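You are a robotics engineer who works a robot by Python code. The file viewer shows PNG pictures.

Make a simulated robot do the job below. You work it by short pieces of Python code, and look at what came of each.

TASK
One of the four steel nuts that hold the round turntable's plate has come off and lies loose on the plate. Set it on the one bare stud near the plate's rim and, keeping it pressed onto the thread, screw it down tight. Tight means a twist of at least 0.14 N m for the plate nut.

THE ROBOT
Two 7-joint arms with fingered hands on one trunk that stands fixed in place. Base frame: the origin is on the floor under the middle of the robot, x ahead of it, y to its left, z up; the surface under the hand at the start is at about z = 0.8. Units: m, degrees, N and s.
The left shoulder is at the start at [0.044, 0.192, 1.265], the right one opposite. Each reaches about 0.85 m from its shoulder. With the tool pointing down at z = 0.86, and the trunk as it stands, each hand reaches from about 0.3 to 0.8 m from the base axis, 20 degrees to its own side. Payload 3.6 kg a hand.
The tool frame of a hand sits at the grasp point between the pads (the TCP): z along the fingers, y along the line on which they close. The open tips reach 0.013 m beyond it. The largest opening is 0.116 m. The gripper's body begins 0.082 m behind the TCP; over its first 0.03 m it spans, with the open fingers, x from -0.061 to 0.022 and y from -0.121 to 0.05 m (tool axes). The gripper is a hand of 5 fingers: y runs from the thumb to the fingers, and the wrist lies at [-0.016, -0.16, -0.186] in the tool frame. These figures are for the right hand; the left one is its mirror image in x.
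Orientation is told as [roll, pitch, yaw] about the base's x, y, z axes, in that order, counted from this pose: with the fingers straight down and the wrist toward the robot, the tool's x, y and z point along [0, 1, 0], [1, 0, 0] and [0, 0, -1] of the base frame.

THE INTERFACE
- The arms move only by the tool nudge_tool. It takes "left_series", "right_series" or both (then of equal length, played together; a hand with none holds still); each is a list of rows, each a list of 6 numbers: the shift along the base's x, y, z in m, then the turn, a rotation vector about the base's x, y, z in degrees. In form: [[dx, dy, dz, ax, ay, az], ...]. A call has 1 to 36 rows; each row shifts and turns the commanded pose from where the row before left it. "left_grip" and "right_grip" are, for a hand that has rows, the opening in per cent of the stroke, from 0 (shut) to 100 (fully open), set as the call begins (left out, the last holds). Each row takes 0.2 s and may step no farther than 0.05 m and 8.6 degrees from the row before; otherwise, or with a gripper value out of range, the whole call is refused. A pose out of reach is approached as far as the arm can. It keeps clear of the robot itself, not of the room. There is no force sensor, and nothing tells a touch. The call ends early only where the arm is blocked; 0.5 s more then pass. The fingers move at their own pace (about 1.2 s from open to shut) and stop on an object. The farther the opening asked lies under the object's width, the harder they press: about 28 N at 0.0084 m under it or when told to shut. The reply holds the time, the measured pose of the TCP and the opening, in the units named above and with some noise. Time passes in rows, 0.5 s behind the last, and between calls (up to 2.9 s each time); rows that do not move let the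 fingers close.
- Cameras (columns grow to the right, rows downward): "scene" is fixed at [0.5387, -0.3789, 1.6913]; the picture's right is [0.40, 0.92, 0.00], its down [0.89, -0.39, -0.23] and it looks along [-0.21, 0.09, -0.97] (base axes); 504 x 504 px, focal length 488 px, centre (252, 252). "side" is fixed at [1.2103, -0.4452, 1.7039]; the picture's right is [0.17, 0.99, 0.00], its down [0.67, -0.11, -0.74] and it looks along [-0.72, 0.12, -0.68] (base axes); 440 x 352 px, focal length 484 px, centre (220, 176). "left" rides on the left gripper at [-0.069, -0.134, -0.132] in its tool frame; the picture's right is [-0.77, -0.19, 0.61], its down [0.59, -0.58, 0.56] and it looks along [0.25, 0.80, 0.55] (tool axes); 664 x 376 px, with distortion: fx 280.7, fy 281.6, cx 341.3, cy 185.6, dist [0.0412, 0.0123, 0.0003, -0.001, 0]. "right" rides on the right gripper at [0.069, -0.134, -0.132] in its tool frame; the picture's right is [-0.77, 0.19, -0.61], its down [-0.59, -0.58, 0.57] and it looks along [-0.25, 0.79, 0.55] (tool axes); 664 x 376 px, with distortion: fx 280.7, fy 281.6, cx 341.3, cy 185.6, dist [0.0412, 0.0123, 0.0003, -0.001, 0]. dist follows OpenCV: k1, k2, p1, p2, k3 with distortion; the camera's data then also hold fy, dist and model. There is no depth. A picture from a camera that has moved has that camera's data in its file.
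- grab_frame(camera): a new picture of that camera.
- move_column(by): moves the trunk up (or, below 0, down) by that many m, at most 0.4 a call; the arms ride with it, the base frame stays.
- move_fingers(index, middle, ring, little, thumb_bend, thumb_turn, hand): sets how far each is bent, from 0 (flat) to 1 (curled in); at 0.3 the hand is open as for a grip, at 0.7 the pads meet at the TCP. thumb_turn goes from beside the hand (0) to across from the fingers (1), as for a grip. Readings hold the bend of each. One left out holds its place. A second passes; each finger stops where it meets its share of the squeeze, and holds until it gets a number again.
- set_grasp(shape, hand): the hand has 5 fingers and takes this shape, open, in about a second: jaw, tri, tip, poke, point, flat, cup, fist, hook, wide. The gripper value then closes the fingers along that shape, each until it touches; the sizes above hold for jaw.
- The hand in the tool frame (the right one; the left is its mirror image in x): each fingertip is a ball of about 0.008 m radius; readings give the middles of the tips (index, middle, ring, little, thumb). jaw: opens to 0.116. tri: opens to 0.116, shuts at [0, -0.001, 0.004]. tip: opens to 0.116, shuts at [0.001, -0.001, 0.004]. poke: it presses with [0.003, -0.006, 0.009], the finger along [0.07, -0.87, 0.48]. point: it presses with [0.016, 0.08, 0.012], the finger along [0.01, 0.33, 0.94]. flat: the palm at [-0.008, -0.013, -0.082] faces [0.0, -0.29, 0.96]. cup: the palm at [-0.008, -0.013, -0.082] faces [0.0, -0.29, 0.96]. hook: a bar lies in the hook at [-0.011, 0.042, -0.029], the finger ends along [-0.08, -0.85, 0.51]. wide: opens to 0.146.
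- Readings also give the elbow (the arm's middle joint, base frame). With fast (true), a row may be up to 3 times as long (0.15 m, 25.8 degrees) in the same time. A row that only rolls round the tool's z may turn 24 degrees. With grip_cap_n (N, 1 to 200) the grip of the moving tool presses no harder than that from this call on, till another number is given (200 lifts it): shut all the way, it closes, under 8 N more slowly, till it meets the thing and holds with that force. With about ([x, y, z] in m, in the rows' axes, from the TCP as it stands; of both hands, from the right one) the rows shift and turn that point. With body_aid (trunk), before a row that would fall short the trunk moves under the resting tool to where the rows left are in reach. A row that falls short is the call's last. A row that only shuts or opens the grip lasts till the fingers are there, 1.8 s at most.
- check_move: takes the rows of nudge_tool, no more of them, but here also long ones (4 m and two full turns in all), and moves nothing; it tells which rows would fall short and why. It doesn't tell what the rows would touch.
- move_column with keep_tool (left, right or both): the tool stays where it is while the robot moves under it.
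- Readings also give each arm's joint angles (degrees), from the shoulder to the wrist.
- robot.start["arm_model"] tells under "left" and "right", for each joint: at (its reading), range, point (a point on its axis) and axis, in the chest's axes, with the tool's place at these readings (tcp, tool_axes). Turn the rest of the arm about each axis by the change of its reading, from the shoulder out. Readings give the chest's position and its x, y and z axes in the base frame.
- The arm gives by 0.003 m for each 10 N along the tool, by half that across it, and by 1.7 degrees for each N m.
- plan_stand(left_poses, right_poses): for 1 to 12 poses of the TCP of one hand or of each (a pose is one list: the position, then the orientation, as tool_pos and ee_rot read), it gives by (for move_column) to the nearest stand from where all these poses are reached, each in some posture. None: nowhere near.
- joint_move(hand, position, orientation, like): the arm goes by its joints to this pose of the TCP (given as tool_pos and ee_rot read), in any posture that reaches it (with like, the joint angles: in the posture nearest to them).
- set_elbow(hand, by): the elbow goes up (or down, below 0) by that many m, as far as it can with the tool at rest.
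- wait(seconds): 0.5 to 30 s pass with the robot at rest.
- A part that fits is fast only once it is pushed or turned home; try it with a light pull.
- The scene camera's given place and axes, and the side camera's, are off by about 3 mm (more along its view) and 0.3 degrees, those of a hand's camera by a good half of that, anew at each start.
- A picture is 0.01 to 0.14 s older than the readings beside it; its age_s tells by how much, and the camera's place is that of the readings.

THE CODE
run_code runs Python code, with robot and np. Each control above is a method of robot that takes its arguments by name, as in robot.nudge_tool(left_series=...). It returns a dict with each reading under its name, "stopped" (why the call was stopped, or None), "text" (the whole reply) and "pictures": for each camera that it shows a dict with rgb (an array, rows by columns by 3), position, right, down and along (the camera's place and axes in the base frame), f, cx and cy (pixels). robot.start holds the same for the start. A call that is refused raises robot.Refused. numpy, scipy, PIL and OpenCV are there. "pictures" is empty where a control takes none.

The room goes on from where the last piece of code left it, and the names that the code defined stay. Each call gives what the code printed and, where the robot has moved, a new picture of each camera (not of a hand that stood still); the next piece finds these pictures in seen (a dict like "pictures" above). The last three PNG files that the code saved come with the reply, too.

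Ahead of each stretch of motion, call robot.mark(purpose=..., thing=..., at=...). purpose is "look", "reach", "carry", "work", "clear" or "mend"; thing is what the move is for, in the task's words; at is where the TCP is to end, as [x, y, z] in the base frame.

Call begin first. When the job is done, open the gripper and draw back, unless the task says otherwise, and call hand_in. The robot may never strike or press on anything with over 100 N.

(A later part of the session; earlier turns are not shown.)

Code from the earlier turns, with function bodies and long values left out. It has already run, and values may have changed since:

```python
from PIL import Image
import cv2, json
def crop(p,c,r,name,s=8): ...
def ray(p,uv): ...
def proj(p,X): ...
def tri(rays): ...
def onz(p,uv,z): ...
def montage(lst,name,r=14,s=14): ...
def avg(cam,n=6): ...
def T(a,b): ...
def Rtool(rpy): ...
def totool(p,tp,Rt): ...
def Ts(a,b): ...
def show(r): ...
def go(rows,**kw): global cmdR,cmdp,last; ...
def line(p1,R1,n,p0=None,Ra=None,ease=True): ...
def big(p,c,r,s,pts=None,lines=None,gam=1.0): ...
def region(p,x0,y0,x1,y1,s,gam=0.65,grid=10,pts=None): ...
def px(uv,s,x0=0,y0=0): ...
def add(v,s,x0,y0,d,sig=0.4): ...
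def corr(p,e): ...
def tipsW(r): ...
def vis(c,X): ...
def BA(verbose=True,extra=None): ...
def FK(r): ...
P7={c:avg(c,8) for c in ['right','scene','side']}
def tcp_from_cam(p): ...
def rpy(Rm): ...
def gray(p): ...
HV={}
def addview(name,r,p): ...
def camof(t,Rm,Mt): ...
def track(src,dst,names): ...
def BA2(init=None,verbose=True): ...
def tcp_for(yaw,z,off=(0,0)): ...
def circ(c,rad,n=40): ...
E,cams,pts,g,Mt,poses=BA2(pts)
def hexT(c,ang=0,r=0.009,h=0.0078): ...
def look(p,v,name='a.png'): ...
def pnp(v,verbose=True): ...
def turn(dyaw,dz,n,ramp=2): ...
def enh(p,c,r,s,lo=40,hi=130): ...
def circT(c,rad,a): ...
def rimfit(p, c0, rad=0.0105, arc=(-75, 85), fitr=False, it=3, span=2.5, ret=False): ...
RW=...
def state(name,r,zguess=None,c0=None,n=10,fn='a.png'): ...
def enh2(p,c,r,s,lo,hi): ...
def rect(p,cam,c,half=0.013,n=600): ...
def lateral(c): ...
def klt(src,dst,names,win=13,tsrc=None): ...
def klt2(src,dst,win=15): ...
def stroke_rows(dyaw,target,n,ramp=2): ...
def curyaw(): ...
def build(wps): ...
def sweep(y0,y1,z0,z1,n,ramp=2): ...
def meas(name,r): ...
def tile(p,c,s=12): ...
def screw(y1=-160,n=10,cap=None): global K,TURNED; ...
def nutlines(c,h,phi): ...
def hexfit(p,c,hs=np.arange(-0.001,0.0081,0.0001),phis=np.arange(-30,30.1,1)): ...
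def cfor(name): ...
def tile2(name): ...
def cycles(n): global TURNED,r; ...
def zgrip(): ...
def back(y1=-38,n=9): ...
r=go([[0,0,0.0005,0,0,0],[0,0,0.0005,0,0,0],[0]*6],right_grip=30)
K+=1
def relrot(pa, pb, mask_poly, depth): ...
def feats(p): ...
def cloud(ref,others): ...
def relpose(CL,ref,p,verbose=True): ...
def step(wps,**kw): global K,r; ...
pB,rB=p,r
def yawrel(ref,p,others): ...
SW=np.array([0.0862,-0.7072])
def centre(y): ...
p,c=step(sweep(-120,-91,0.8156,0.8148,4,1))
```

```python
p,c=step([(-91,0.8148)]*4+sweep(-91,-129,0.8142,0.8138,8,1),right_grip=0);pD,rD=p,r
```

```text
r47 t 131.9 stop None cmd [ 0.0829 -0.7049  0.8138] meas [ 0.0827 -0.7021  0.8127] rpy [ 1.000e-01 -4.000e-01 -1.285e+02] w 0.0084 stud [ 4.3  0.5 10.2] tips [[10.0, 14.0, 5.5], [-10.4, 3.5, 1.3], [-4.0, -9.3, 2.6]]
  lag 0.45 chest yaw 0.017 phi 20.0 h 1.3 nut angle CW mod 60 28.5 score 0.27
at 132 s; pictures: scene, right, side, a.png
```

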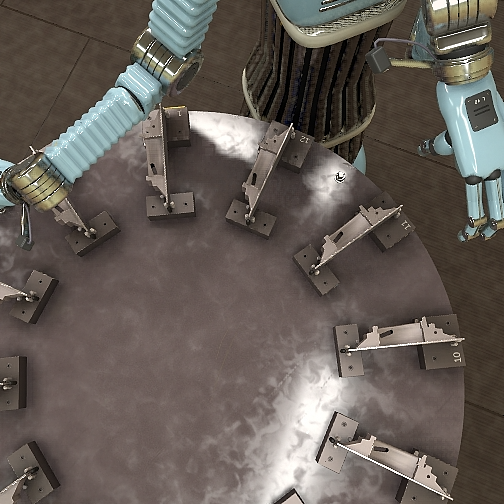

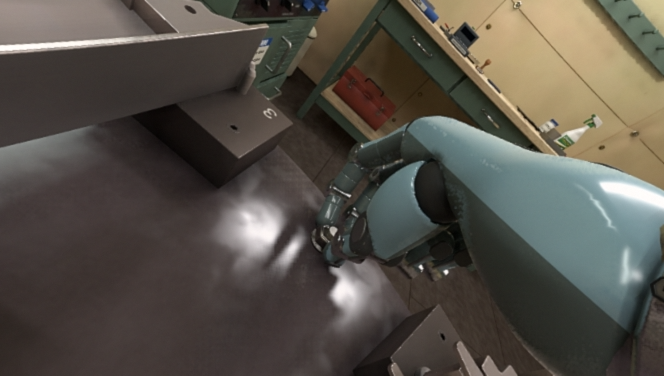

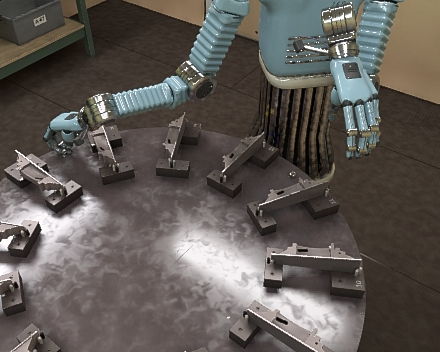

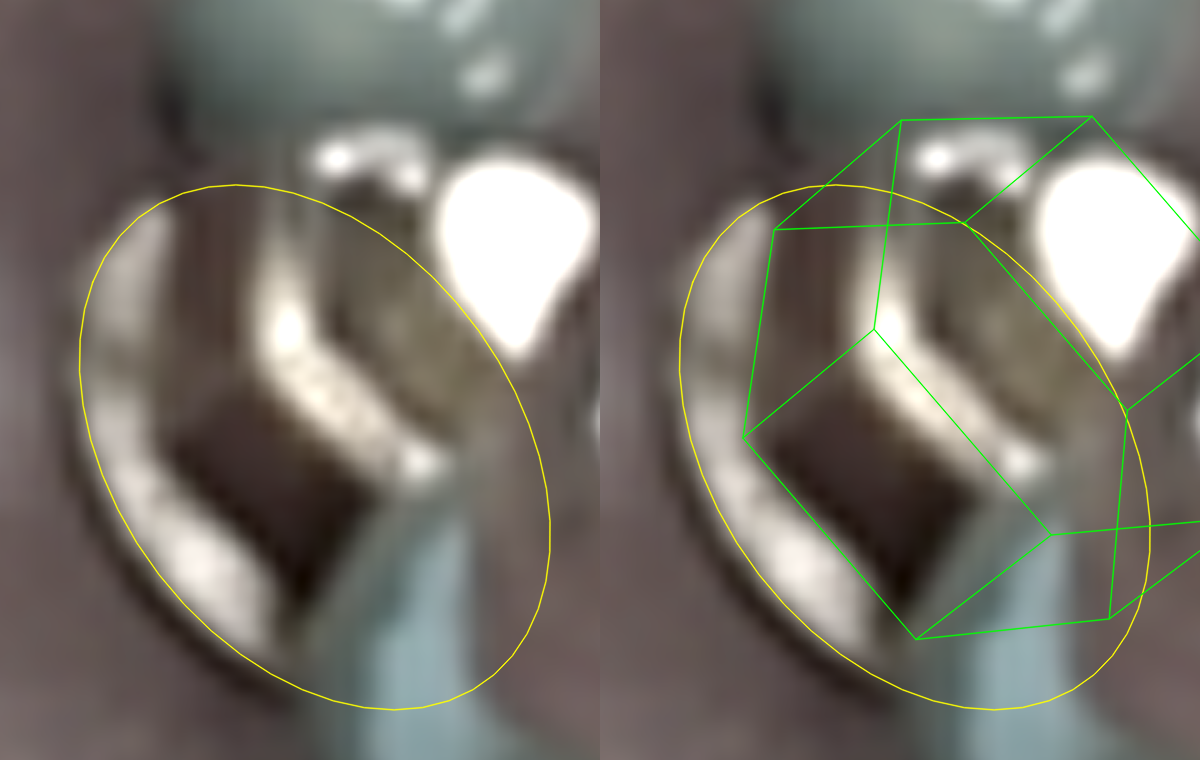

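```python
p,c=step(sweep(-129,-143,0.8138,0.8138,4,1));pE,rE=p,r
```

```text
r48 t 133.1 stop None cmd [ 0.0836 -0.7042  0.8138] meas [ 0.083  -0.7011  0.8128] rpy [-0.000e+00  1.000e-01 -1.425e+02] w 0.0067 stud [ 5.1  1.1 10.2] tips [[11.8, 14.2, 3.9], [-10.1, 2.4, 1.4], [-3.8, -9.4, 1.8]]
  lag 0.54 chest yaw 0.0 phi 13.0 h 1.3 nut angle CW mod 60 35.5 score 0.29
at 133 s; pictures: scene, right, side, a.png
```

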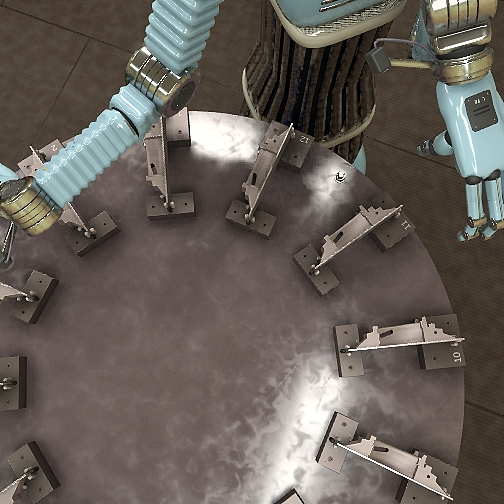

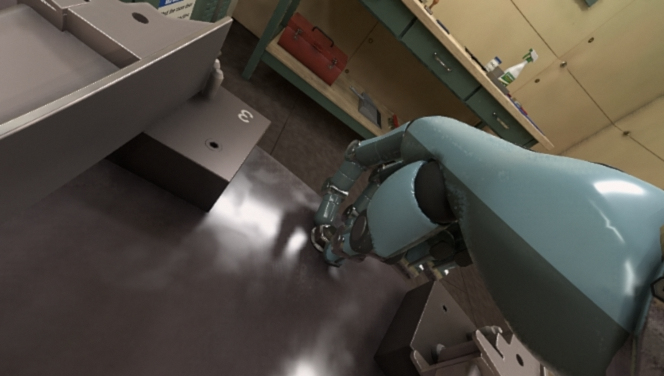

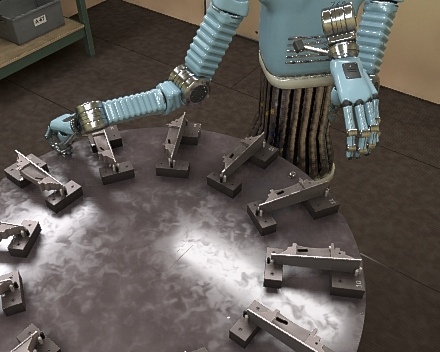

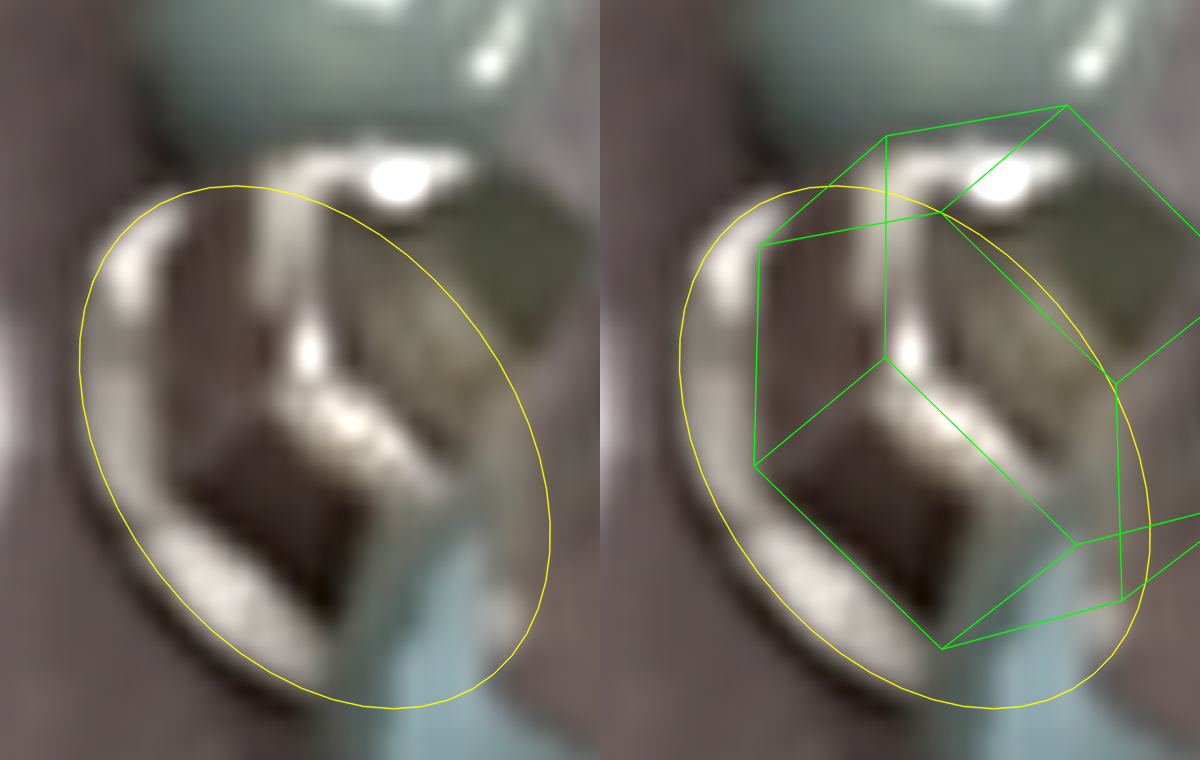

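```python
p,c=step(sweep(-143,-155,0.8138,0.8138,4,1));pF,rF=p,r
```

```text
r49 t 134.4 stop None cmd [ 0.0842 -0.7037  0.8138] meas [ 0.0795 -0.6981  0.8128] rpy [  -0.7   -0.2 -155.3] w 0.0078 stud [ 3.1  6.4 10.1] tips [[8.6, 12.7, 3.8], [-9.6, 2.1, 1.6], [-3.3, -6.3, 1.3]]
  lag -0.32 chest yaw -0.097 phi -23.0 h 0.9 nut angle CW mod 60 12.3 score 0.13
at 134 s; pictures: scene, right, side, a.png
```

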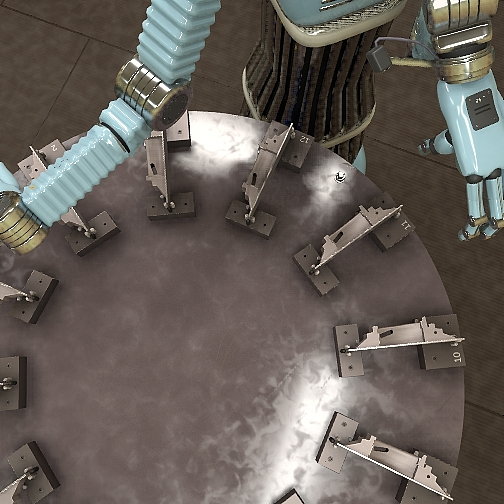

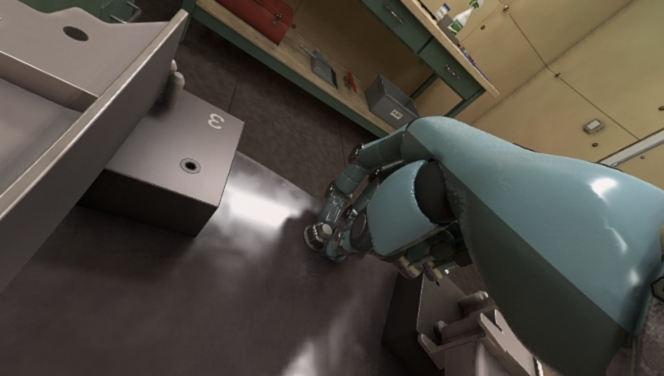

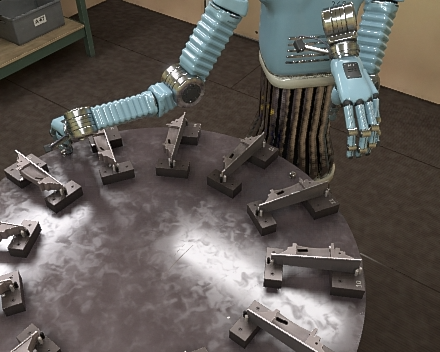

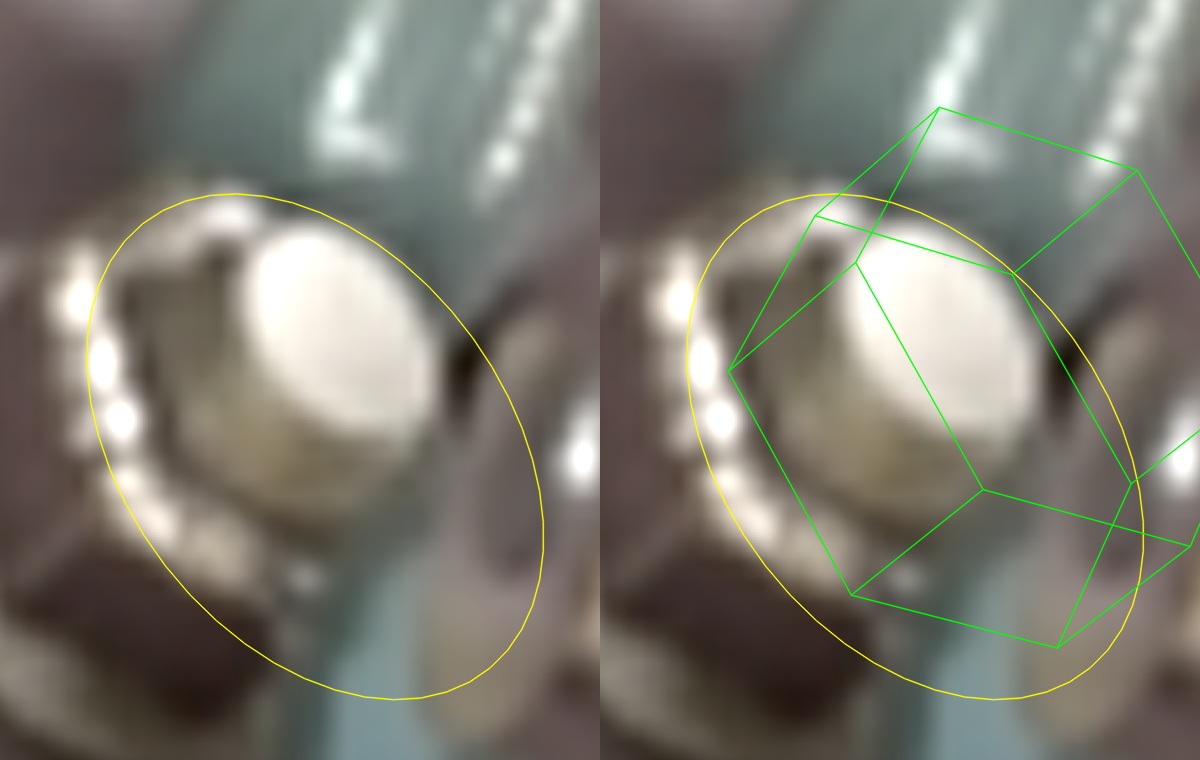

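```python
r=go([[0,0,0.0005,0,0,0],[0,0,0.0008,0,0,0],[0]*6],right_grip=33);K+=1;name='r%d'%K
p=avg('right',16);addview(name,r,p);show(r)
t,Rm=HV[name][:2];c=rimfit(p,Rm.T@(pts['Sw']+[0.0008,-0.0003,0]-t),rad=RW,arc=(-60,35),span=3.0)[0];print(c)
h,ph,sc_=hexfit(p,c,hs=np.arange(0.0,0.003,0.0001));y=rpy(Rm)[2];print('lag',y-curyaw(),'chest',np.degrees(r['chest axes'][0][1]),'h',h,'phi',ph,'angle',(ph-y)%60,sc_)
a=tile(p,c,20);cc=proj(Mt,c)[0];b=a.copy();B,Tp=nutlines(c,h,ph)
for X in [B,Tp]+[np.array([B[i],Tp[i]]) for i in range(6)]:
    cv2.polylines(b,[np.round((proj(Mt,X)-[cc[0]-16,cc[1]-22])*20*16).astype(np.int32)],False,(0,255,0),1,cv2.LINE_AA,4)
Image.fromarray(np.hstack([a,b])).save('a.png');pG,rG=p,r
yawrel(name,pF,['r48','r47'])
```

```text
t 136.9 stopped None
  right_tool_pos [0.0856, -0.702, 0.8146]
  right_ee_rot [-0.4, 0.0, -154.9]
  right_gripper_width 0.039
  right_bend [0.57, 0.57, 0.95, 0.96, 0.56, 1.0]
  right_fingertips [[0.0102, 0.0274, 0.0037], [-0.0102, 0.0266, 0.0049], [-0.0262, -0.0272, -0.0507], [-0.0371, -0.0291, -0.06], [-0.0006, -0.0282, 0.0041]]
  right_joint angles [11.9, 27.6, 65.4, 66.5, -44.9, -94.0, 86.1]
  right_elbow [0.0997, -0.358, 1.0031]
  chest position [0.0147, -0.0004, 1.2629]
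[0.00471566 0.00065054 0.01148371]
lag 0.09699548595636998 chest -0.011459155902616465 h 0.001 phi 4.0 angle 38.90300451404366 0.19821186018965425
143 [0.09 0.11 0.11 0.12 0.12 0.12 0.12 0.12 0.13 0.13 0.15 0.16 0.16 0.16
 0.17 0.17 0.17 0.17 0.17 0.18 0.18 0.18 0.18 0.18 0.18 0.18 0.18 0.19
 0.19 0.19 0.19 0.19 0.19 0.2  0.2  0.21 0.21 0.21 0.21 0.21 0.22 0.22
 0.22 0.23 0.76 1.63 1.64 1.66 1.67 1.73 1.74 1.76 1.77 1.79 1.82 1.85
 1.85 1.91 1.93 1.95 1.96 1.96 1.98 2.   2.   2.03 2.03 2.04 2.04 2.04
 2.04 2.05 2.05 2.06 2.06 2.06 2.07 2.08 2.08 2.1  2.17 2.18 2.33 2.34
 2.36 2.37 2.39 2.39 2.39 2.43 2.43 2.44 2.45 2.47 2.48 2.49 2.5  2.5
 2.51 2.52 2.53 2.53 2.54 2.55 2.6  2.61 2.64 2.65 2.66 2.74 2.74 2.76
 2.77 2.8  2.83 2.85 2.87 2.87 2.89 2.95 2.98 2.99 3.01 3.07 3.08 3.09
 3.1  3.1  3.11 3.13 3.13 3.19 3.21 3.23 3.28 3.41 3.43 3.45 3.48 3.56
 3.67 3.67 4.36]
shift mm [-3.17  0.03 -0.17] rot deg [-0.123 -0.42   0.303] sd [0.006 0.021 0.006] med res 0.22
at 137 s; pictures: scene, right, side, a.png
```

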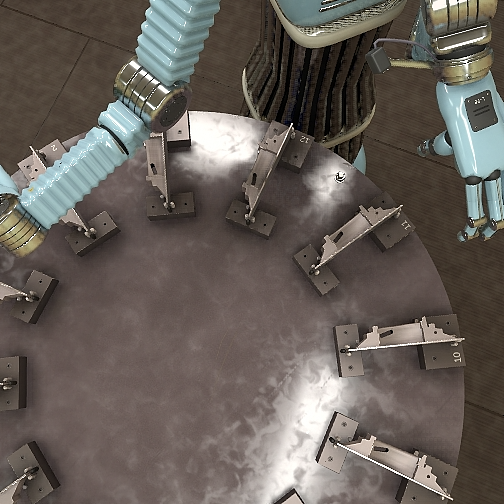

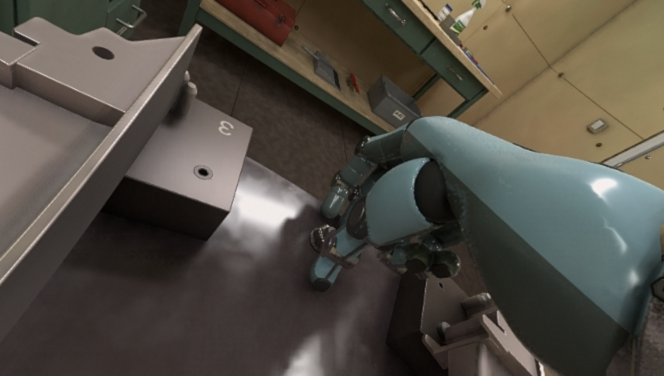

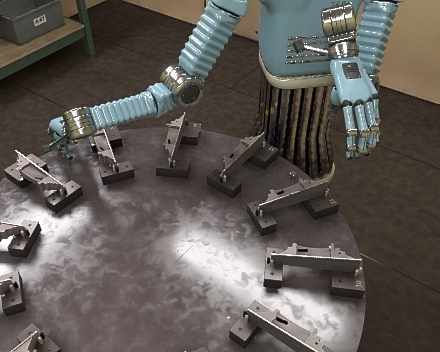

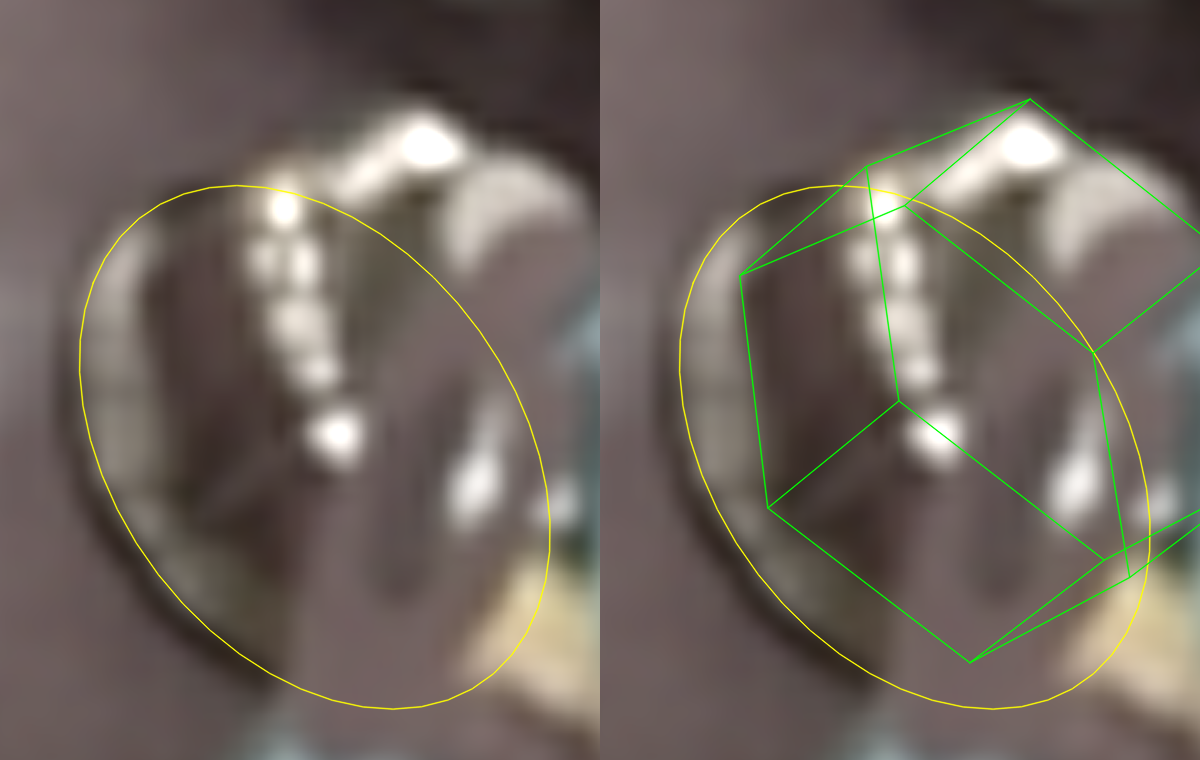

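```python
robot.mark(purpose='clear',thing='let go of the plate nut and draw back',at=[0.20,-0.56,1.02])
rows=[[0,0,0.008,0,0,0],[0,0,0.016,0,0,0],[0,0,0.022,0,0,3],[0,0,0.024,0,0,6],[0,0,0.02,0,0,6]]
r=go(rows);show(r);K+=1;name='r%d'%K
p=avg('right',16);addview(name,r,p);cm=camof(*HV[name][:2],Mt);u=proj(cm,pts['Sw']+[0,0,0.005])[0];print(u)
Image.fromarray(big(p,u,22,20,gam=0.65)).save('a.png')
```

```text
t 138.4 stopped None
  right_tool_pos [0.0853, -0.7024, 0.9048]
  right_ee_rot [0.1, 0.0, -139.5]
  right_gripper_width 0.039
  right_bend [0.57, 0.57, 0.95, 0.96, 0.56, 1.0]
  right_fingertips [[0.0102, 0.0274, 0.0037], [-0.0102, 0.0266, 0.0049], [-0.0262, -0.0272, -0.0507], [-0.0371, -0.0291, -0.06], [-0.0006, -0.0282, 0.0041]]
  right_joint angles [5.2, 25.2, 63.3, 92.4, -38.0, -99.9, 64.1]
  right_elbow [0.0672, -0.3504, 0.993]
  chest position [0.0139, 0.0004, 1.2644]
[270.66955544 283.65969244]
at 138 s; pictures: scene, right, side, a.png
```

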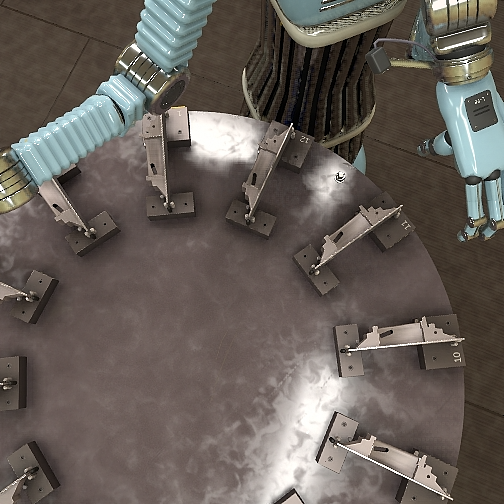

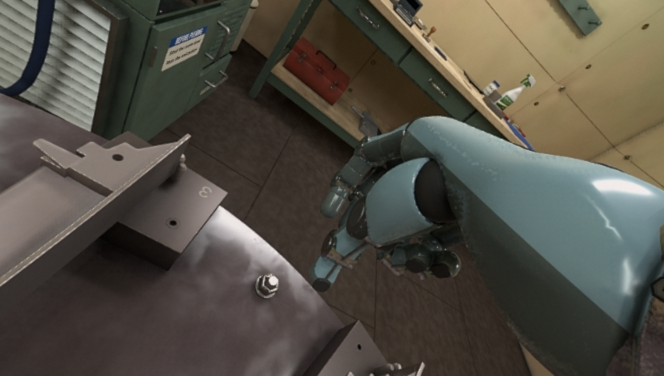

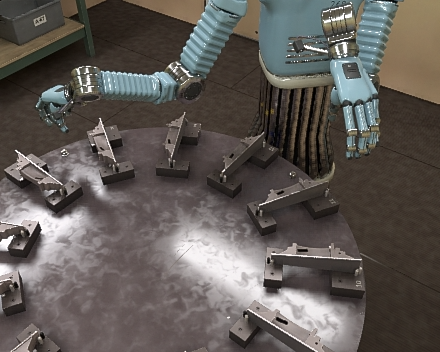

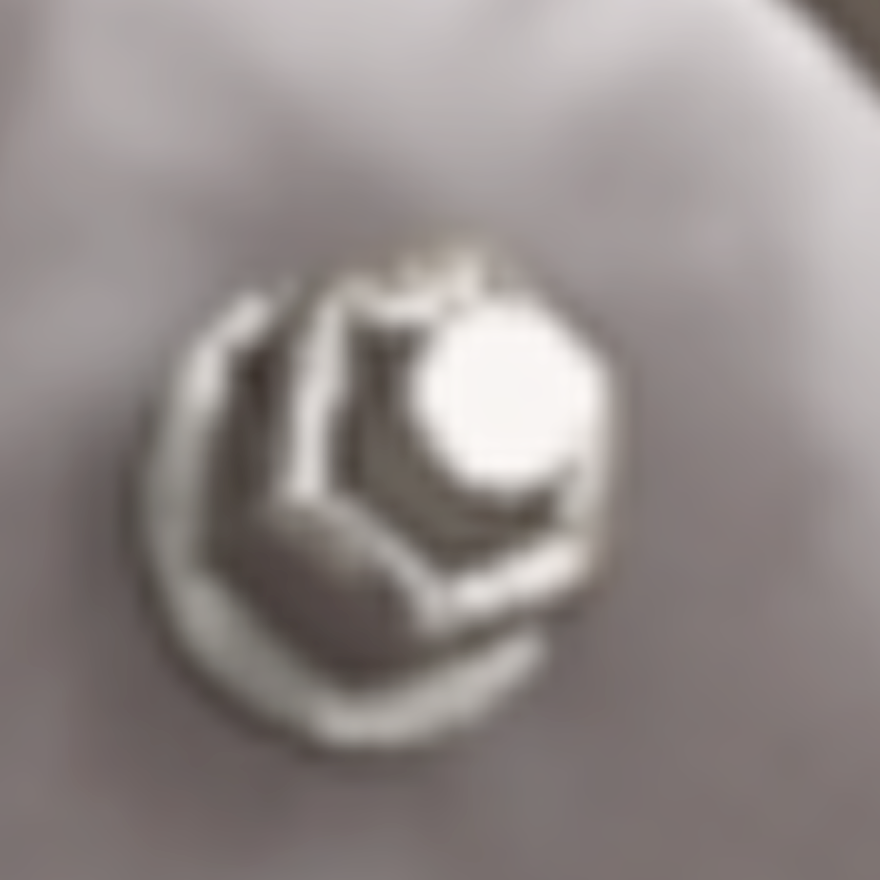

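```python
robot.mark(purpose='clear',thing='draw the hand back from the plate nut',at=[0.13,-0.70,1.03])
rows=line([0.13,-0.70,1.03],Rtool([0,0,-100]),8)
print(robot.check_move(right_series=[list(map(float,x)) for x in rows])['text'])
r=go(rows,right_grip=100);show(r)
ps=avg('scene',6);pd=avg('side',6)
a=np.array([[345,332],[435,358],[305,256],[344,424],[242,211],[170,205],[105,224]],np.float32)
print((cv2.calcOpticalFlowPyrLK(gray(P7['scene']),gray(ps),a,None,winSize=(21,21))[0]-a).round(2).tolist())
Image.fromarray(np.hstack([big(pd,(64,152),14,20),big(pd,(292,174),14,20)])).save('a.png')
```

```text
every row is in reach
right fingertips at the last pose, as now bent (base frame): [[0.135, -0.727, 1.026], [0.116, -0.723, 1.025], [0.109, -0.667, 1.081], [0.099, -0.663, 1.09], [0.135, -0.671, 1.026]]
t 140.4 stopped None
  right_tool_pos [0.1303, -0.698, 1.0299]
  right_ee_rot [-0.3, 0.0, -100.0]
  right_gripper_width 0.1156
  right_bend [0.3, 0.3, 0.95, 0.96, 0.3, 0.98]
  right_fingertips [[0.0098, 0.0654, 0.0036], [-0.0101, 0.0647, 0.0049], [-0.0262, -0.0272, -0.0507], [-0.0371, -0.0291, -0.06], [0.0006, -0.0676, 0.0032]]
  right_joint angles [-2.6, 31.1, 66.8, 116.7, -9.7, -103.1, 30.2]
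  right_elbow [0.0167, -0.3749, 1.0075]
  chest position [0.0139, 0.0005, 1.2646]
[[0.05000000074505806, 0.03999999910593033], [-0.009999999776482582, -0.019999999552965164], [-0.05999999865889549, 0.09000000357627869], [-0.0, 0.0], [-0.0, 0.05999999865889549], [-0.0, 0.0], [-0.05000000074505806, -0.009999999776482582]]
at 140 s; pictures: scene, right, side, a.png
```

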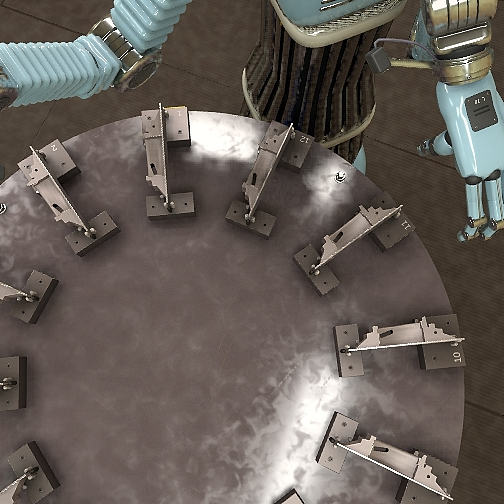

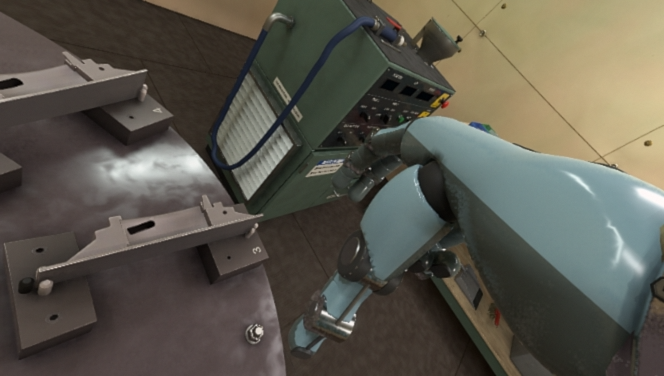

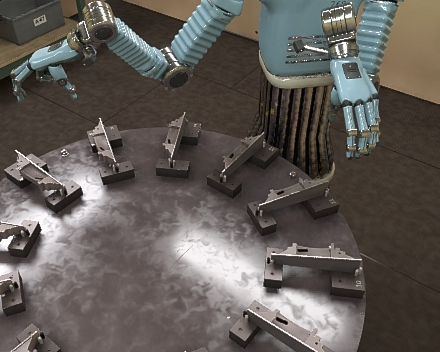

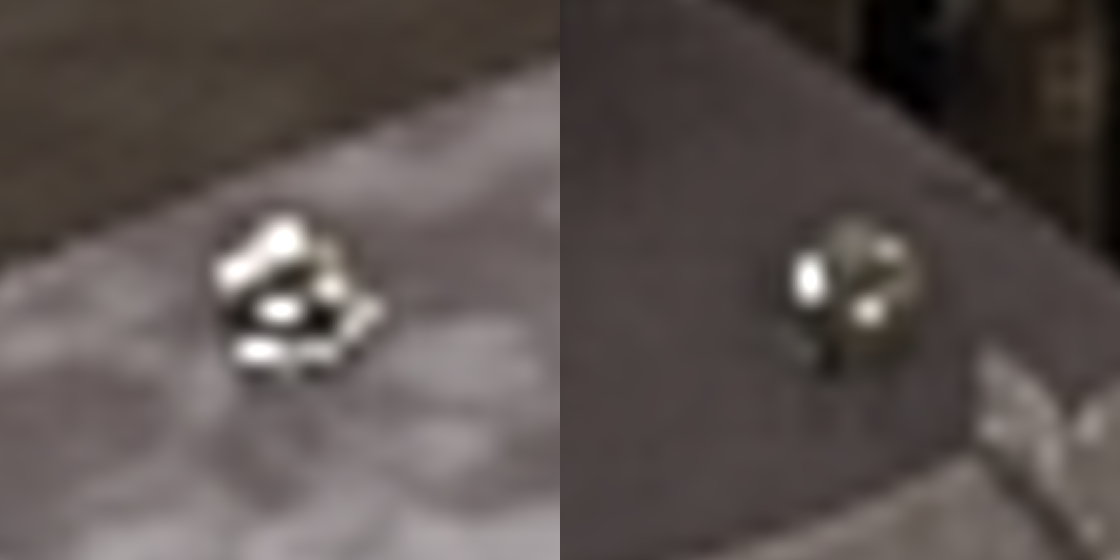

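Request:
hand_in()

```text
Handed in.
```

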